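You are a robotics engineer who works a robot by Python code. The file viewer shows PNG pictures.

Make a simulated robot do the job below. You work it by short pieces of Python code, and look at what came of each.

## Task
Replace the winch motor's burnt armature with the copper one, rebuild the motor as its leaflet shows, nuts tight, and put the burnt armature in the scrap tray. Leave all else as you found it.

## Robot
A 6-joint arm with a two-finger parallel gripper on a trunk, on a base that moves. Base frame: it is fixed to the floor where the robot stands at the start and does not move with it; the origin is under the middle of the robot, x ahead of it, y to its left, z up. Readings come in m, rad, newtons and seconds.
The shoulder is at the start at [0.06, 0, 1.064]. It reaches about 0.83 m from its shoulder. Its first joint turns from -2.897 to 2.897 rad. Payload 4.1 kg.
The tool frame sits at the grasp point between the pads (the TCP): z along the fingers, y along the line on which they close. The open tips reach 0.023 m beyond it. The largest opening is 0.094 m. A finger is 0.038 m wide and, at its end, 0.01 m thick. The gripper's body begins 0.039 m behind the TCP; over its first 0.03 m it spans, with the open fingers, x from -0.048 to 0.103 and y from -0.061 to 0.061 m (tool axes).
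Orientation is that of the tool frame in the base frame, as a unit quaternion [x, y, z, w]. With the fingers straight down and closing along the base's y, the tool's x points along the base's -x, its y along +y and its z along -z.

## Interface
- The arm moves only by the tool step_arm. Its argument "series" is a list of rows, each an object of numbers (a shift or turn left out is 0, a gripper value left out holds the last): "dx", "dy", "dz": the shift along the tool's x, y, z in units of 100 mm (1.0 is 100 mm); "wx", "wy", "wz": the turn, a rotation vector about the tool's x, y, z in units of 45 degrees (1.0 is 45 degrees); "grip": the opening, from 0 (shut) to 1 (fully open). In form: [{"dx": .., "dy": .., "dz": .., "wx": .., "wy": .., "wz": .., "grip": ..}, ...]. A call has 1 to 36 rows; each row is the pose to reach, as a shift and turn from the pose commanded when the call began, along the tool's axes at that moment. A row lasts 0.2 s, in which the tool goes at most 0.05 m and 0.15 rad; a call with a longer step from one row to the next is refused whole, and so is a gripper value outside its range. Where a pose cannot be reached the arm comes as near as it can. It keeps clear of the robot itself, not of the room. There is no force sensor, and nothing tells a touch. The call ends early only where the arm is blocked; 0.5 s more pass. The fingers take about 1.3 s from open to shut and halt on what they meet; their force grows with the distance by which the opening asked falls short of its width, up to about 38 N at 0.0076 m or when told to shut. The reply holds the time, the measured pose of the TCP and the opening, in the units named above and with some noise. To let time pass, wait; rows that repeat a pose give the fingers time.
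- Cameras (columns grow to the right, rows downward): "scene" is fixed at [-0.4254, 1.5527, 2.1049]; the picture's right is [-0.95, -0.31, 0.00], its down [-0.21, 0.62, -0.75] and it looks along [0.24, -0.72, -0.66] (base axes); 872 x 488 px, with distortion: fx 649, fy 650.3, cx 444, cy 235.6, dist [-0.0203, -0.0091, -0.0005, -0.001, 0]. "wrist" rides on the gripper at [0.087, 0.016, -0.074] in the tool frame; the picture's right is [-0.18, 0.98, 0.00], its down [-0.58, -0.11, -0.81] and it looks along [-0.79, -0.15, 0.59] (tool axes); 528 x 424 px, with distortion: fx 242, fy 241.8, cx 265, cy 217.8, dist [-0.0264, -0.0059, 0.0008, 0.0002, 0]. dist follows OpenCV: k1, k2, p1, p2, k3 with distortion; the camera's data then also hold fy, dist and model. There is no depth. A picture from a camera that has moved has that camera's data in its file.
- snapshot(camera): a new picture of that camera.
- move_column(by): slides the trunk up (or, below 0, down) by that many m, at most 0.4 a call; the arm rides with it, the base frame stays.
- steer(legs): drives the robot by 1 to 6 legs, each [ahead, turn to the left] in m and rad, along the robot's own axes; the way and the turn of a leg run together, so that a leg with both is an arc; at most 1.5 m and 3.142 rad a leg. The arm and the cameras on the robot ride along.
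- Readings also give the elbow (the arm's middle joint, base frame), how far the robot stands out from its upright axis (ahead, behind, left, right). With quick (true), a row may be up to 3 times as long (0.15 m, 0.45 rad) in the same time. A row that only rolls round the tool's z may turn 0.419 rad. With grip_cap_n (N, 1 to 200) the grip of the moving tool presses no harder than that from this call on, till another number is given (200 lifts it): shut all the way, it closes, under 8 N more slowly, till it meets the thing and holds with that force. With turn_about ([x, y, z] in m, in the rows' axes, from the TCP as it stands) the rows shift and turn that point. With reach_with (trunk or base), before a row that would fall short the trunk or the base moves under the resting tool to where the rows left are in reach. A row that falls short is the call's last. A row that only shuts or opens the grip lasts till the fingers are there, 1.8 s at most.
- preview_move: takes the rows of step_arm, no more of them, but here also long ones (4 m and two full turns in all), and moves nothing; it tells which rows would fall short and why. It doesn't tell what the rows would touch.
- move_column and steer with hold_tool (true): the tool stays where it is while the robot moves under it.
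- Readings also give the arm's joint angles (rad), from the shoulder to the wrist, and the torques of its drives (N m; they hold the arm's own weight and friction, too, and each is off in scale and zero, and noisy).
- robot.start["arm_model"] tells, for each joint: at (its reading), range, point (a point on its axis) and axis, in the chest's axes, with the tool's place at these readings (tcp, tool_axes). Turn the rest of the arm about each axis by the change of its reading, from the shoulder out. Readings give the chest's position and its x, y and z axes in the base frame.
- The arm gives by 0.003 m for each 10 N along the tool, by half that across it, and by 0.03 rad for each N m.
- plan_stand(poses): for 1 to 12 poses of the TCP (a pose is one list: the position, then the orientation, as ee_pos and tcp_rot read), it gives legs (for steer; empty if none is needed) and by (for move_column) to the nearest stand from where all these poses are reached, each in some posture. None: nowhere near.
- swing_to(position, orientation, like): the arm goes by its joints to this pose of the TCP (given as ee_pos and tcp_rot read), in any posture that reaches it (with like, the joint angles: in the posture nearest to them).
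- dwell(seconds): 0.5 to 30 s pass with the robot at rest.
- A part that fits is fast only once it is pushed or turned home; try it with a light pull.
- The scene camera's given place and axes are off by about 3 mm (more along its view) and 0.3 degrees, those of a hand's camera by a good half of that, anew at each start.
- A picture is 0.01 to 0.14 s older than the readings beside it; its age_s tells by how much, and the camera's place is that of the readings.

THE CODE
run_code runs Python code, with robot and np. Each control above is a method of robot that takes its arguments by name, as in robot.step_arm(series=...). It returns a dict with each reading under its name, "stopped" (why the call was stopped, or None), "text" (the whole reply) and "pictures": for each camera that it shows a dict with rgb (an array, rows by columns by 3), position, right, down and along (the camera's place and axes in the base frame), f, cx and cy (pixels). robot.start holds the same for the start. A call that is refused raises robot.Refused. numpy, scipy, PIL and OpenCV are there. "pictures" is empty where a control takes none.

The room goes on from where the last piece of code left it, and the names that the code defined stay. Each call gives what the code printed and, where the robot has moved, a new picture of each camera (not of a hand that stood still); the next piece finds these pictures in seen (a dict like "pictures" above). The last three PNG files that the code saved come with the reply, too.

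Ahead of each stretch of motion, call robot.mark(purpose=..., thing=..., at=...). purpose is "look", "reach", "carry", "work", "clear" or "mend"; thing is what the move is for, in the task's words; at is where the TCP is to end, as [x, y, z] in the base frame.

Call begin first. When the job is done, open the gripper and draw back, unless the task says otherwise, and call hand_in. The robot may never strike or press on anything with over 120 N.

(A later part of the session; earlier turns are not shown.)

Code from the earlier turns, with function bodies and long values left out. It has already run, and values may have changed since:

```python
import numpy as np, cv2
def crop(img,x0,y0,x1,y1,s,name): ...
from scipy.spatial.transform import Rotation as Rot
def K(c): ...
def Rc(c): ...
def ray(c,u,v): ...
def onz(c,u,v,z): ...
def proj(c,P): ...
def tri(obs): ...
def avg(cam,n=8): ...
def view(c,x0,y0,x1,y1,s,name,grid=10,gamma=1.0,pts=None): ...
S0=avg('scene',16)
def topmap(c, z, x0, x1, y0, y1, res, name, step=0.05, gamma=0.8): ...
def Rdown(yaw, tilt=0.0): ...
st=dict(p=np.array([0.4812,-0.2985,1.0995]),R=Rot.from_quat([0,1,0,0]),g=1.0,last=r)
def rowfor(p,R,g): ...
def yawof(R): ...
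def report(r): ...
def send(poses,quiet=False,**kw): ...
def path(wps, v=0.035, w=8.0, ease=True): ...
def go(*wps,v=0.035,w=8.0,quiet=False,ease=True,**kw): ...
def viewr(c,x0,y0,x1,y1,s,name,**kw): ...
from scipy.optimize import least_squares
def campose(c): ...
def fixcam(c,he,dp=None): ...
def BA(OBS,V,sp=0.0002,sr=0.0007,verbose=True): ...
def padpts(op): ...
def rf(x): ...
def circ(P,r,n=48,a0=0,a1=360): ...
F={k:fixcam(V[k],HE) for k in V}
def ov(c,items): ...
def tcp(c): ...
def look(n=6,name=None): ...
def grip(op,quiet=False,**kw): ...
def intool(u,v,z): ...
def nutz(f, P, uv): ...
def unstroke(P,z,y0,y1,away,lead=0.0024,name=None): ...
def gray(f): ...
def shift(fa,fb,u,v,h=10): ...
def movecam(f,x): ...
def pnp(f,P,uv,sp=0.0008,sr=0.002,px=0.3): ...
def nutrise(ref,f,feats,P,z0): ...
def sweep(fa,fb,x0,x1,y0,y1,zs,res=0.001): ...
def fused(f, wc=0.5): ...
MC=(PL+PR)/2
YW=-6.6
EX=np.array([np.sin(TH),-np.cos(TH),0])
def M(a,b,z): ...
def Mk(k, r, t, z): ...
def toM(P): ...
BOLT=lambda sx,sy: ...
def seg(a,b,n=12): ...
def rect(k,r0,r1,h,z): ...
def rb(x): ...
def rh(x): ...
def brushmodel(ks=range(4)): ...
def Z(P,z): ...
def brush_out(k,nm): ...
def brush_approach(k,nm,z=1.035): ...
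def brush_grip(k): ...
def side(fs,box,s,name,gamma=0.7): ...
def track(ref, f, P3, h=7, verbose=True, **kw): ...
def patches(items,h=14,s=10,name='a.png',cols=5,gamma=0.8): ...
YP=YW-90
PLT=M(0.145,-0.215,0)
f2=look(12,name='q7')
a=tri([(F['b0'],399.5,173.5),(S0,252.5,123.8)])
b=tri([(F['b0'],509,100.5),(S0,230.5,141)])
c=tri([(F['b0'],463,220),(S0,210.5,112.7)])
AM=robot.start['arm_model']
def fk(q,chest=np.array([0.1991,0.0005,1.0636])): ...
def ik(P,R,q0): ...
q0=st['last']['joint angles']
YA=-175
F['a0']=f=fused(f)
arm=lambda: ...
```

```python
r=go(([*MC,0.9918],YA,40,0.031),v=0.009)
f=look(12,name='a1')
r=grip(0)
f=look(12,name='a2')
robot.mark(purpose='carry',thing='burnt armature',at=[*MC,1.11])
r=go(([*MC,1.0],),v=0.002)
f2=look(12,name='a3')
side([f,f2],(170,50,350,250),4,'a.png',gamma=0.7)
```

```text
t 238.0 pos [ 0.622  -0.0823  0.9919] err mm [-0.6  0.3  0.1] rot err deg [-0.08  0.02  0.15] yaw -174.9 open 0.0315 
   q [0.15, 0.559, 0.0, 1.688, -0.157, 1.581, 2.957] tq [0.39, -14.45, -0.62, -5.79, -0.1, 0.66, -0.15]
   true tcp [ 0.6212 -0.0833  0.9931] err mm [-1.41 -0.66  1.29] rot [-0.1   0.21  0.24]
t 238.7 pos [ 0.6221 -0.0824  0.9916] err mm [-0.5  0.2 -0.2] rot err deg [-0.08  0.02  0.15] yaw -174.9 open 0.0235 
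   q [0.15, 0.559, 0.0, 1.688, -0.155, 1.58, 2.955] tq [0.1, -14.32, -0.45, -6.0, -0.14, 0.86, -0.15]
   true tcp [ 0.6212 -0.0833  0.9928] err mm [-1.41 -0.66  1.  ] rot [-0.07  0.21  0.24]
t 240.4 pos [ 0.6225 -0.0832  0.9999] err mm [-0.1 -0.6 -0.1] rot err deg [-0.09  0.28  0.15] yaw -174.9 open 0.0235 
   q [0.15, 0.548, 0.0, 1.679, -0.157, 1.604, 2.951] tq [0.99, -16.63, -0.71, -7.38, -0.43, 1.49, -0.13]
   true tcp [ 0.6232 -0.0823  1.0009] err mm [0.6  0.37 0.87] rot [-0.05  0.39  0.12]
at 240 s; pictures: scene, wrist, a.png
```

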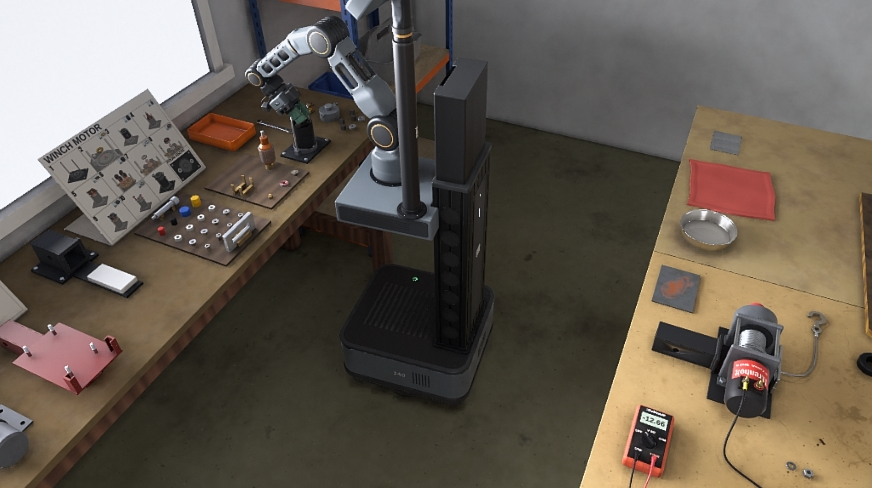

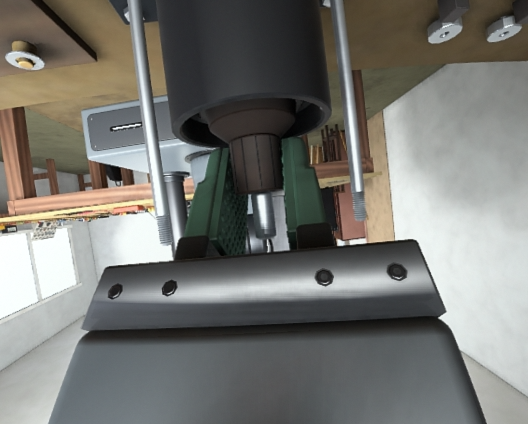

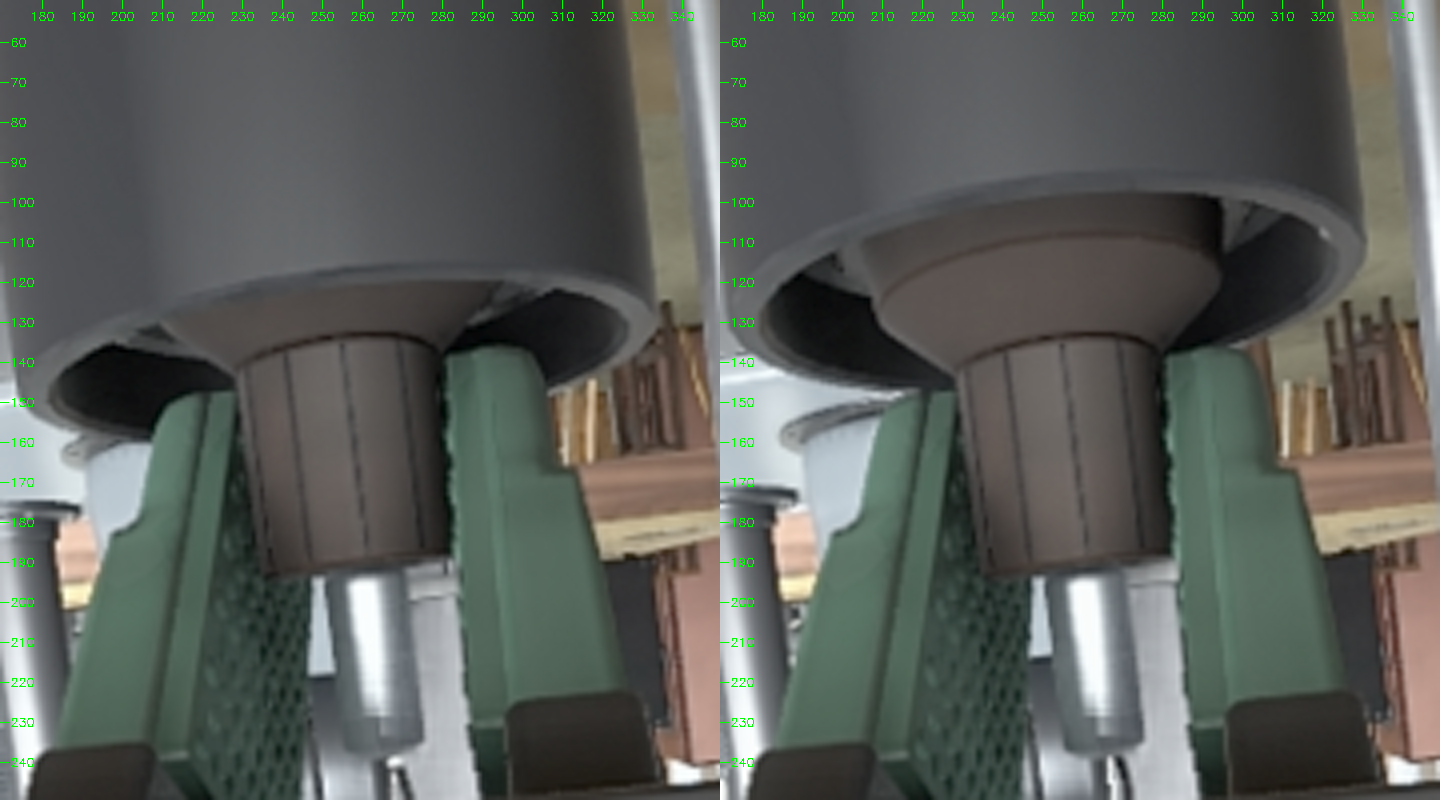

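```python
r=go(([*MC,1.06],),v=0.012,quiet=True)
r=go(([*MC,1.112],),v=0.016)
f=look(12,name='a4')
S1=avg('scene',10)
view(S1,265,70,335,170,10,'a.png',gamma=0.6)
view(f,150,0,380,250,4,'b.png',gamma=0.7)
```

```text
t 243.4 pos [ 0.6225 -0.0829  1.1112] err mm [-0.1 -0.3 -0.8] rot err deg [-0.18 -0.09  0.19] yaw -175.0 open 0.0235 
   q [0.15, 0.403, 0.0, 1.545, -0.164, 1.874, 2.908] tq [0.59, -16.58, -0.45, -7.98, -0.42, 1.7, -0.14]
   true tcp [ 0.6221 -0.0828  1.1112] err mm [-0.51 -0.16 -0.82] rot [-0.15  0.25  0.24]
at 243 s; pictures: scene, wrist, a.png, b.png
```

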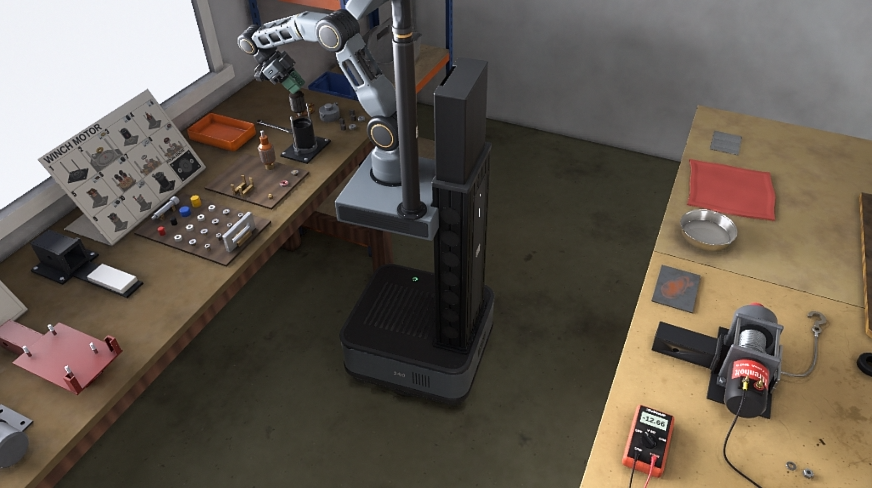

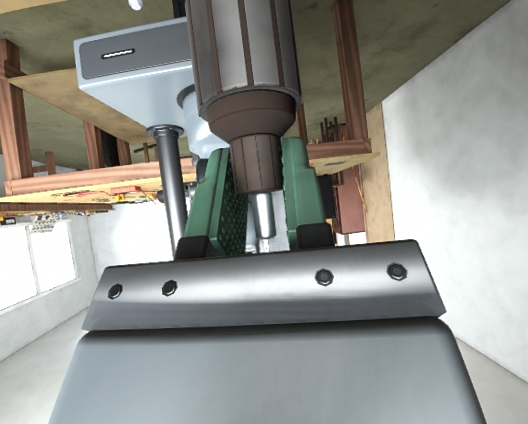

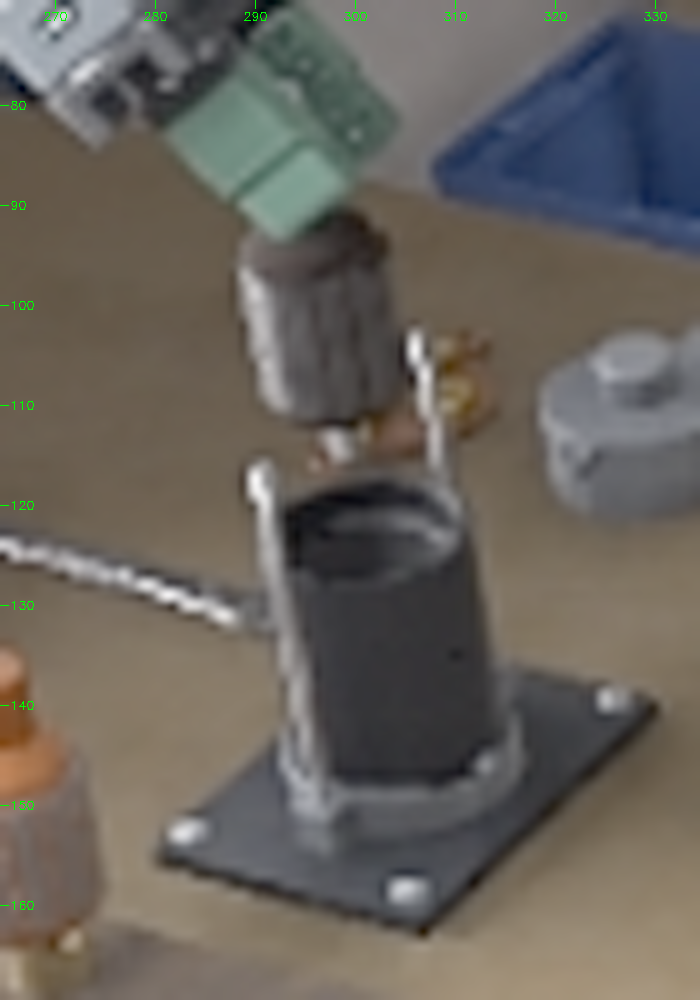

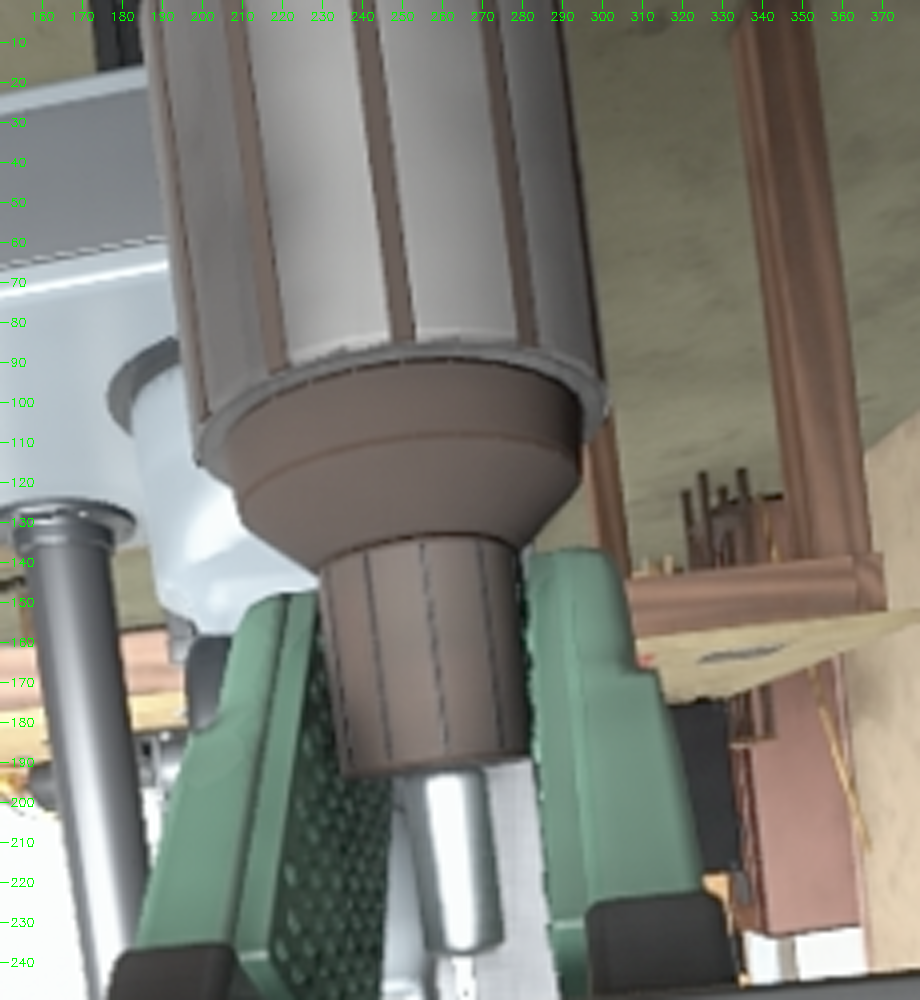

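```python
TR=M(0.255,0.043,0)
robot.mark(purpose='carry',thing='burnt armature',at=list(Z(TR,0.917)))
r=go((M(0.06,0.005,1.11),YA,30),(M(0.17,0.03,1.06),YA,-5),(Z(TR,0.975),YA,-31),(Z(TR,0.945),YA,-32),v=0.025,w=5)
f=look(12,name='a5')
S1=avg('scene',10)
view(S1,180,70,280,160,10,'a.png',gamma=0.6)
view(f,150,0,380,250,4,'b.png',gamma=0.7)
```

```text
t 248.4 pos [ 0.882  -0.07    0.9443] err mm [ 1.1 -0.8 -0.7] rot err deg [-0.05  0.39  0.12] yaw -174.9 open 0.0235 
   q [0.145, 0.761, 0.0, 1.443, 0.305, 0.415, 2.66] tq [0.06, -23.89, -0.48, -10.61, 0.45, -1.89, -0.16]
   true tcp [ 0.8799 -0.0703  0.9434] err mm [-0.95 -1.06 -1.55] rot [-0.01  0.35  0.19]
at 248 s; pictures: scene, wrist, a.png, b.png
```

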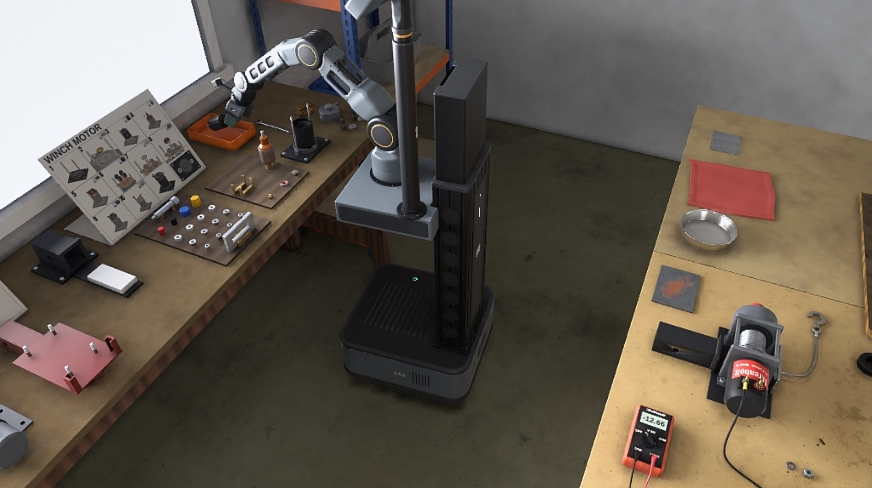

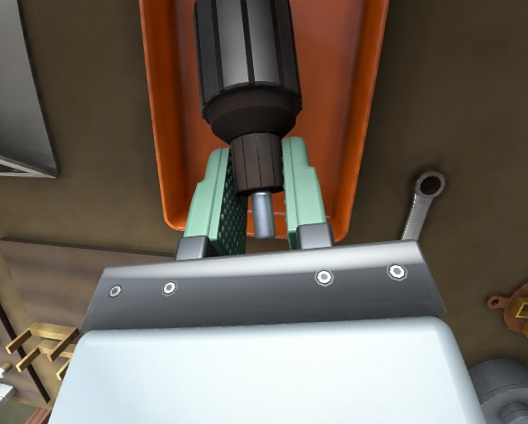

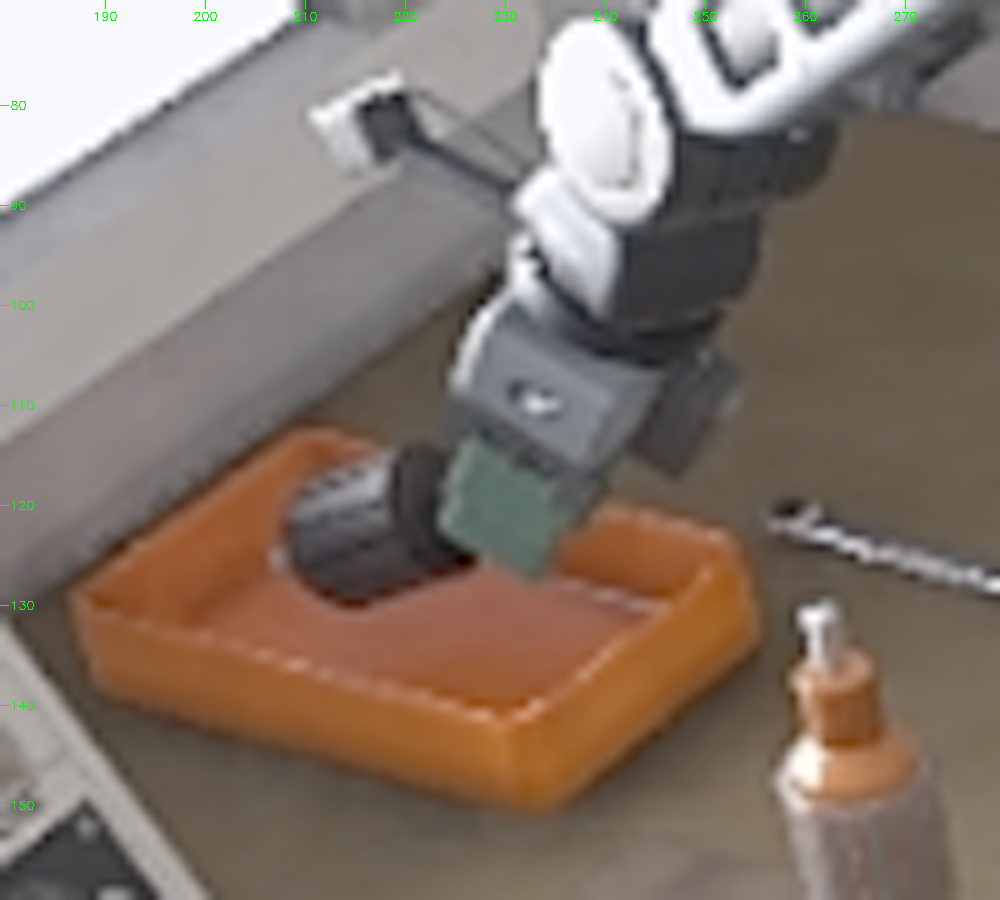

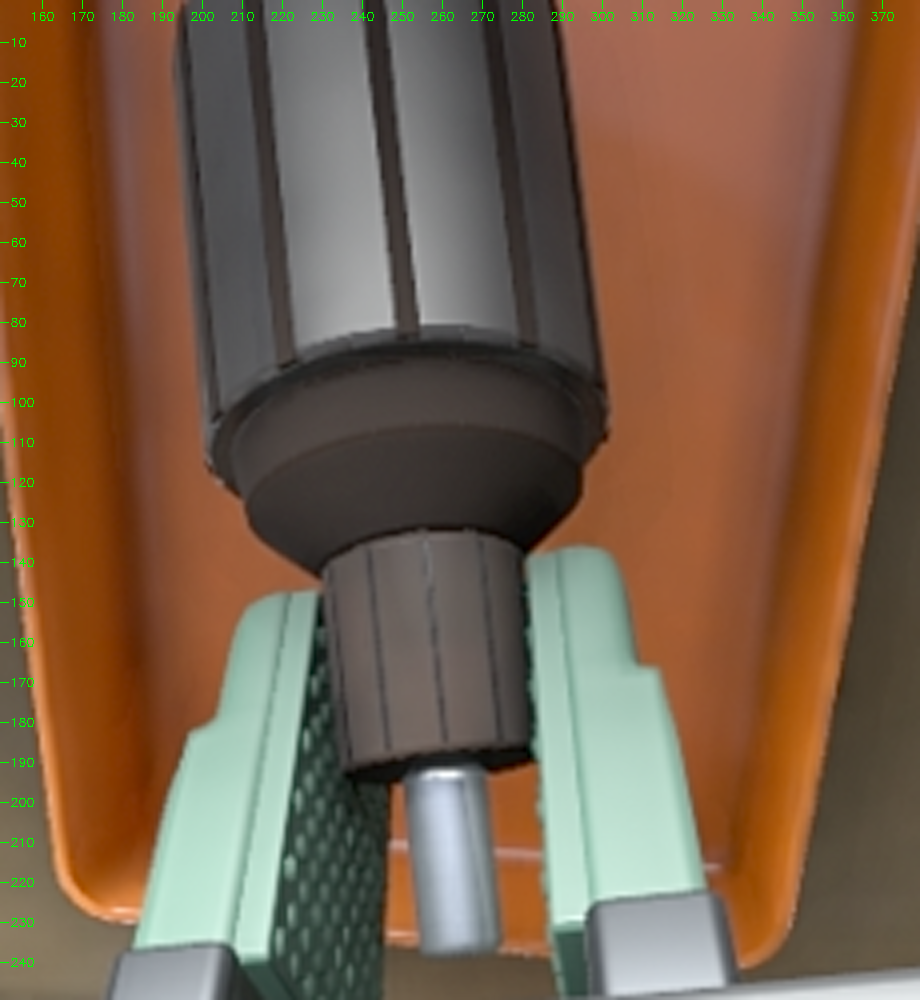

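```python
r=go((Z(TR,0.917),),v=0.005)
f=look(12,name='a6')
view(f,150,0,380,250,4,'b.png',gamma=0.7)
```

```text
t 250.1 pos [ 0.8804 -0.0706  0.9206] err mm [-0.5 -1.4  3.6] rot err deg [ 0.08 -1.13 -0.1 ] yaw -175.1 open 0.0235 
   q [0.147, 0.798, 0.0, 1.466, 0.393, 0.339, 2.573] tq [-0.12, -19.18, -0.62, -7.57, 0.16, -0.71, -0.14]
   true tcp [ 0.8795 -0.0698  0.9207] err mm [-1.35 -0.62  3.7 ] rot [ 0.19 -0.95  0.1 ]
at 250 s; pictures: scene, wrist, b.png
```

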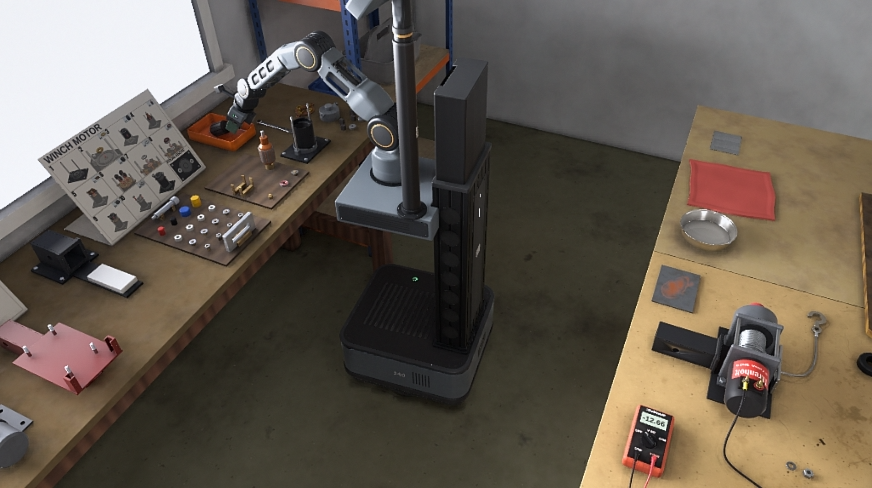

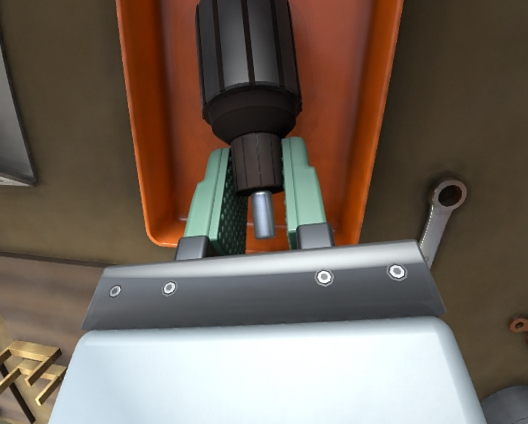

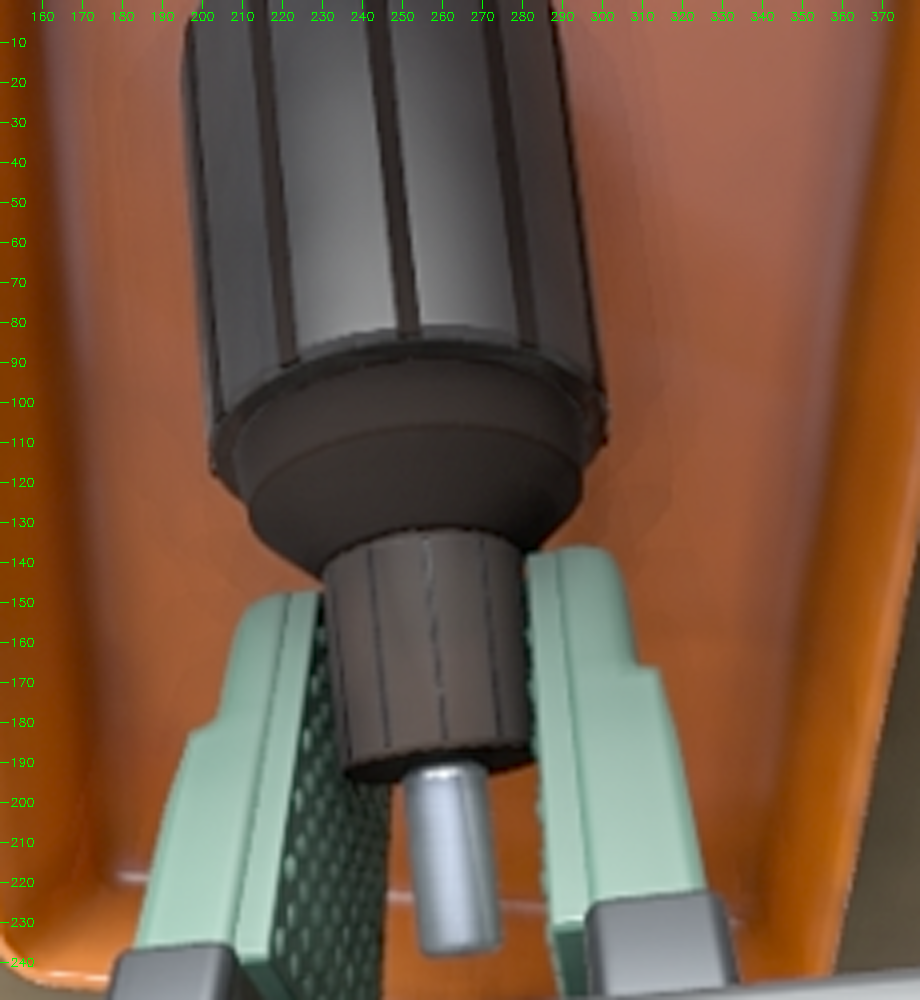

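```python
r=go((Z(TR,0.912),),v=0.002,grip_cap_n=7)
robot.mark(purpose='clear',thing='burnt armature',at=list(Z(TR,0.99)))
r=grip(0.044)
r=go((Z(TR,0.96)-0.012*EX,YA,-30),v=0.016,grip_cap_n=200)
f=look(6,name='a7')
view(f,120,0,420,260,3.5,'a.png',gamma=0.7)
CU=np.array([0.6783,0.0621,1.0086])
robot.mark(purpose='reach',thing='copper armature',at=list(Z(CU,0.99)))
r=go((M(0.22,0.04,1.02),-160,-20),(M(0.12,0.025,1.065),-85,-8),(M(0.04,0.02,1.06),YW,-10,0.04),w=7.5)
f=look(12,name='u0'); F['u0']=f=fused(f)
view(f,140,0,300,160,8,'b.png',gamma=0.55,pts=proj(f,np.concatenate([circ(M(0,0,0.964),0.036,60),circ(M(0,0,0.885),0.011,24)])))
```

```text
t 251.5 pos [ 0.8804 -0.0685  0.9158] err mm [-0.5  0.7  3.8] rot err deg [ 0.1  -0.66  0.15] yaw -174.9 open 0.0235 
   q [0.147, 0.805, 0.0, 1.47, 0.394, 0.333, 2.567] tq [0.66, -18.25, -0.51, -8.1, 0.24, -0.95, -0.16]
t 253.0 pos [ 0.8802 -0.069   0.9125] err mm [-0.7  0.2  0.5] rot err deg [-0.03 -0.19  0.12] yaw -174.9 open 0.0437 
   q [0.147, 0.817, 0.0, 1.456, 0.374, 0.342, 2.587] tq [0.57, -18.26, -0.63, -7.31, 0.28, -0.69, -0.24]
t 254.6 pos [ 0.869  -0.067   0.9593] err mm [ 0.   0.8 -0.7] rot err deg [-0.13 -0.3  -0.05] yaw -175.0 open 0.0437 
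   q [0.143, 0.707, 0.0, 1.48, 0.265, 0.452, 2.702] tq [0.14, -17.23, -0.55, -7.76, 0.12, -0.65, -0.16]
   true tcp [ 0.8678 -0.0678  0.9585] err mm [-1.14  0.04 -1.48] rot [ 0.01 -0.25  0.08]
t 260.1 pos [ 0.6652 -0.0678  1.0619] err mm [ 0.5 -0.4  1.9] rot err deg [0.01 0.12 0.04] yaw -6.6 open 0.0444 
   q [0.162, 0.291, 0.0, 1.744, -0.01, 1.283, -0.042] tq [0.12, -11.52, -0.6, -6.72, 0.14, 0.3, -0.19]
   true tcp [ 0.6653 -0.0673  1.0602] err mm [0.61 0.1  0.22] rot [-0.2   0.03  0.06]
at 260 s; pictures: scene, wrist, a.png, b.png
```

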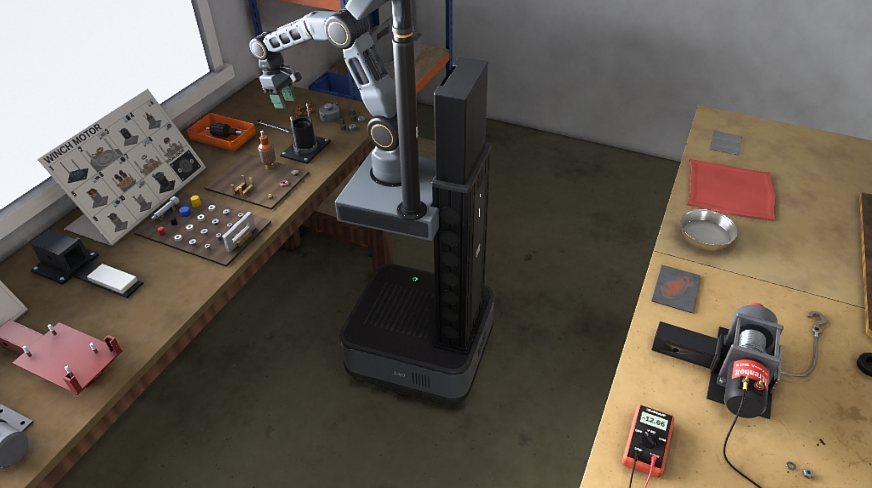

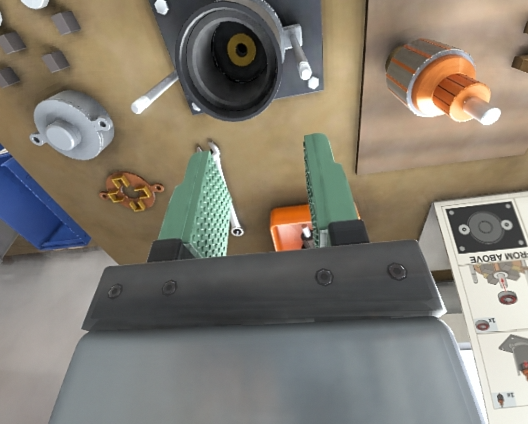

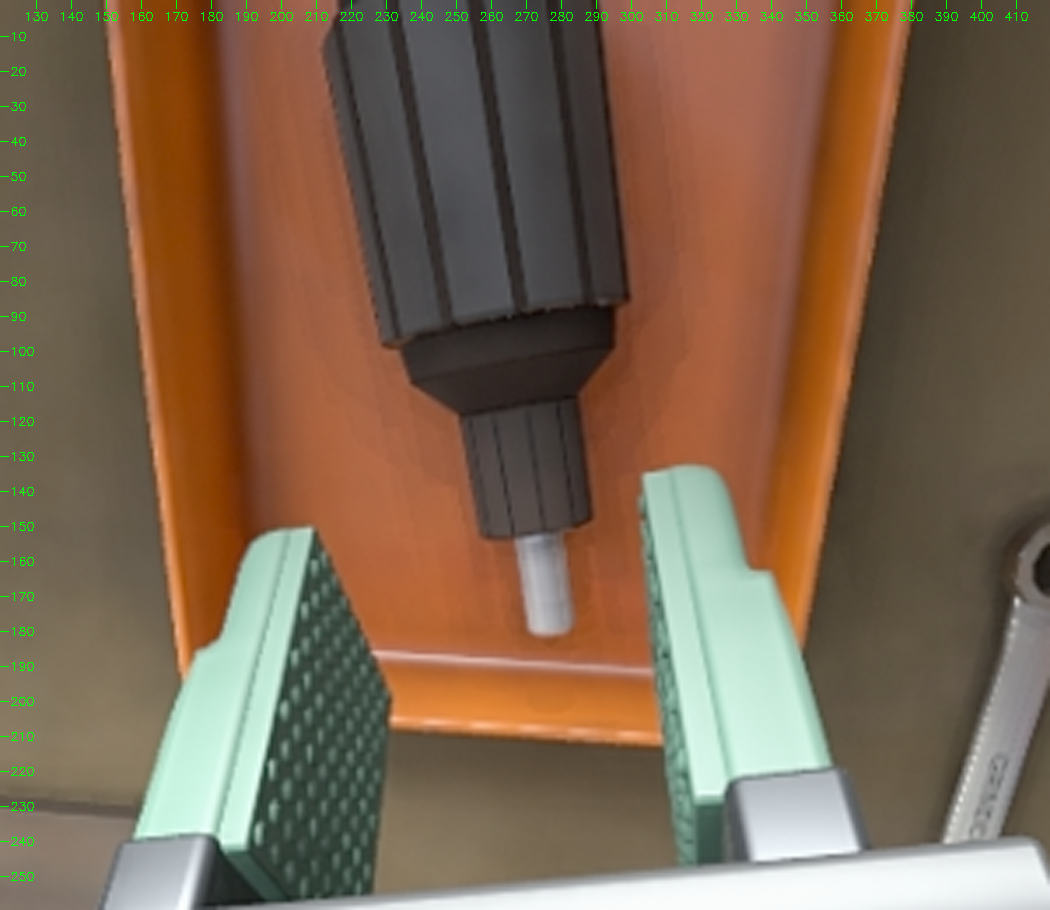

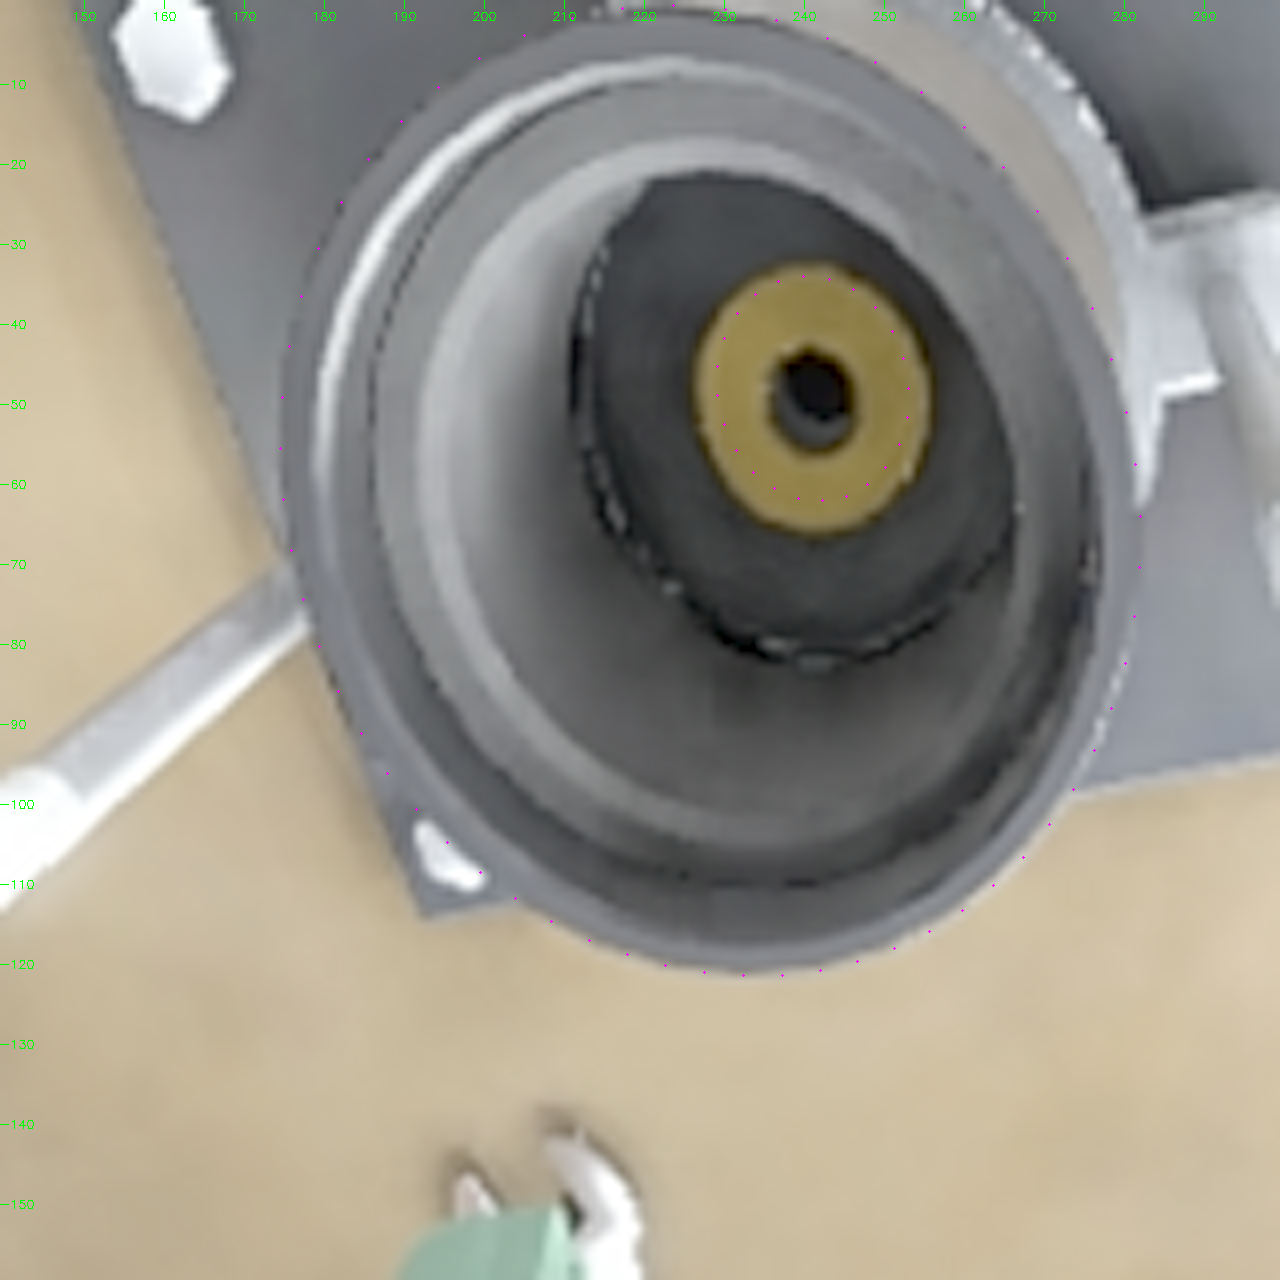

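```python
r=go((M(0.04,0.09,1.06),YW,-4),(Z(CU,1.052),YW,0,0.036),(Z(CU,1.04),YW,0,0.036))
f=look(12,name='u1'); F['u1']=f=fused(f)
def armodel(c,dz=0): return np.concatenate([circ(Z(c,1.0086+dz),0.005,24),circ(Z(c,0.9864+dz),0.012),circ(Z(c,0.9605+dz),0.012,24,90,270),circ(Z(c,0.942+dz),0.024,60),circ(Z(c,0.892+dz),0.024,24,90,270)])
view(f,205,30,325,190,8,'a.png',pts=proj(f,armodel(CU)))
view(F['u0'],375,20,515,140,8,'b.png',pts=proj(F['u0'],armodel(CU)))
g=F['l1z']
view(g,50,45,180,195,8,'c.png',pts=proj(g,armodel(CU)))
```

```text
t 261.9 pos [0.6781 0.0635 1.0415] err mm [-0.2  1.4  1.5] rot err deg [ 0.13  0.22 -0.05] yaw -6.7 open 0.0361 
   q [-0.147, 0.26, 0.0, 1.841, 0.002, 1.045, 0.262] tq [0.55, -12.18, -0.3, -6.94, 0.12, 0.01, -0.16]
   true tcp [0.6781 0.0625 1.0412] err mm [-0.22  0.38  1.19] rot [-0.09  0.24 -0.03]
at 262 s; pictures: scene, wrist, a.png, b.png, c.png
```

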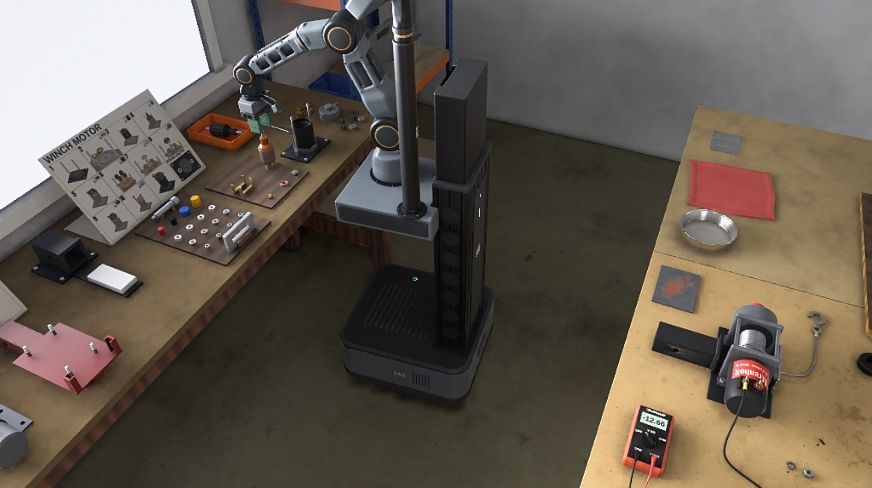

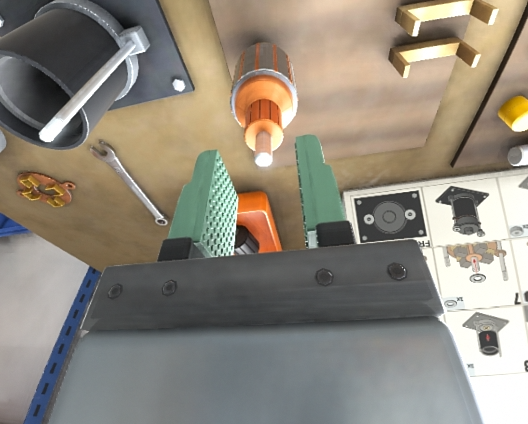

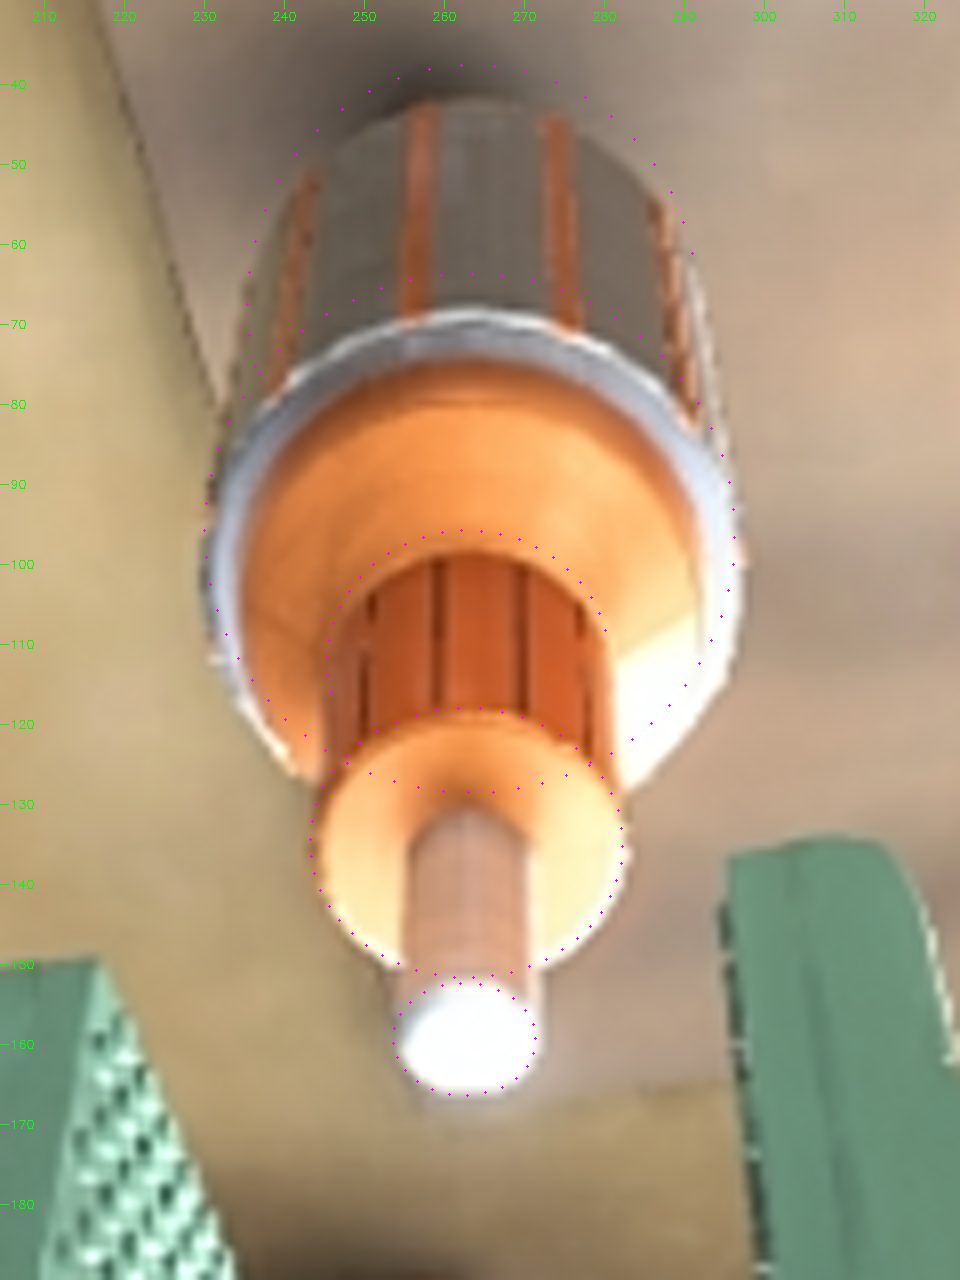

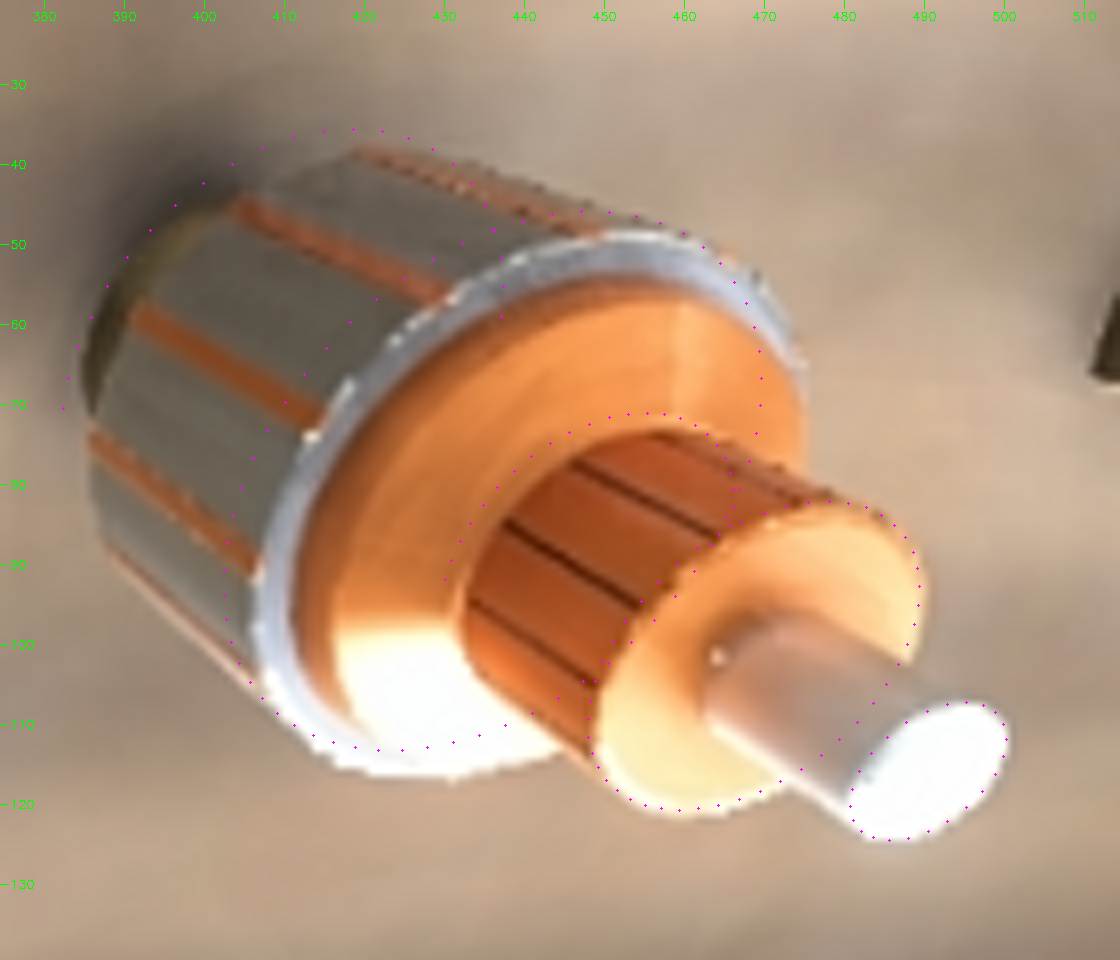

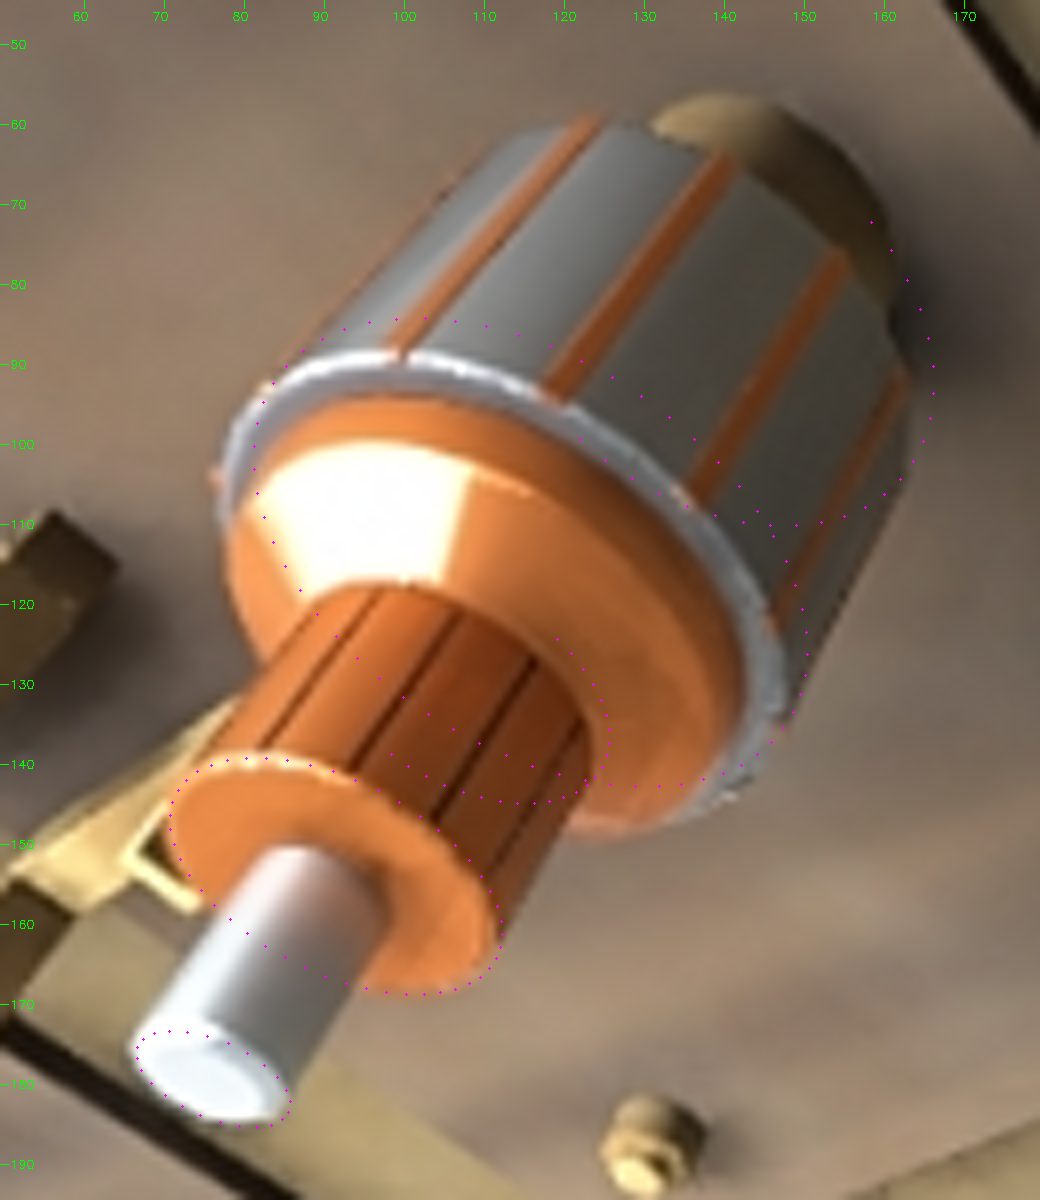

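```python
ZA=0.9895
r=go((Z(CU,ZA),YW,0,0.032),v=0.01,quiet=True)
f=look(12,name='u2')
r=grip(0)
f=look(12,name='u3')
robot.mark(purpose='carry',thing='copper armature',at=[*MC,ZA])
r=go((Z(CU,1.02),),v=0.006,quiet=True)
r=go((Z(CU,1.10),),(M(0.025,0.10,1.14),),([*MC,1.14],),([*MC,1.115],),v=0.028)
f2=look(12,name='u4'); F['u4']=f2=fused(f2)
side([f,f2],(190,0,340,245),4.5,'a.png',gamma=0.8)
```

```text
true tcp [0.6782 0.0622 0.99  ] err mm [-0.09  0.12  0.54] rot [ 0.03 -0.17 -0.04]
t 264.5 pos [0.6783 0.0623 0.9905] err mm [0.  0.2 1. ] rot err deg [-0.01 -0.11 -0.05] yaw -6.7 open 0.0237 
   q [-0.145, 0.335, 0.0, 1.906, 0.003, 0.901, 0.26] tq [0.24, -12.1, -0.41, -6.31, -0.04, 0.02, -0.14]
   true tcp [0.6782 0.0623 0.99  ] err mm [-0.08  0.23  0.48] rot [-0.04 -0.18 -0.04]
t 268.8 pos [ 0.6222 -0.0831  1.1148] err mm [-0.4 -0.5 -0.2] rot err deg [ 0.11 -0.01 -0.05] yaw -6.7 open 0.0237 
   q [0.227, 0.024, 0.0, 1.902, 0.003, 1.215, -0.112] tq [0.66, -12.0, -0.62, -9.72, 0.03, -0.05, -0.19]
   true tcp [ 0.6218 -0.0833  1.1147] err mm [-0.79 -0.64 -0.26] rot [-0.   -0.03  0.  ]
at 269 s; pictures: scene, wrist, a.png
```

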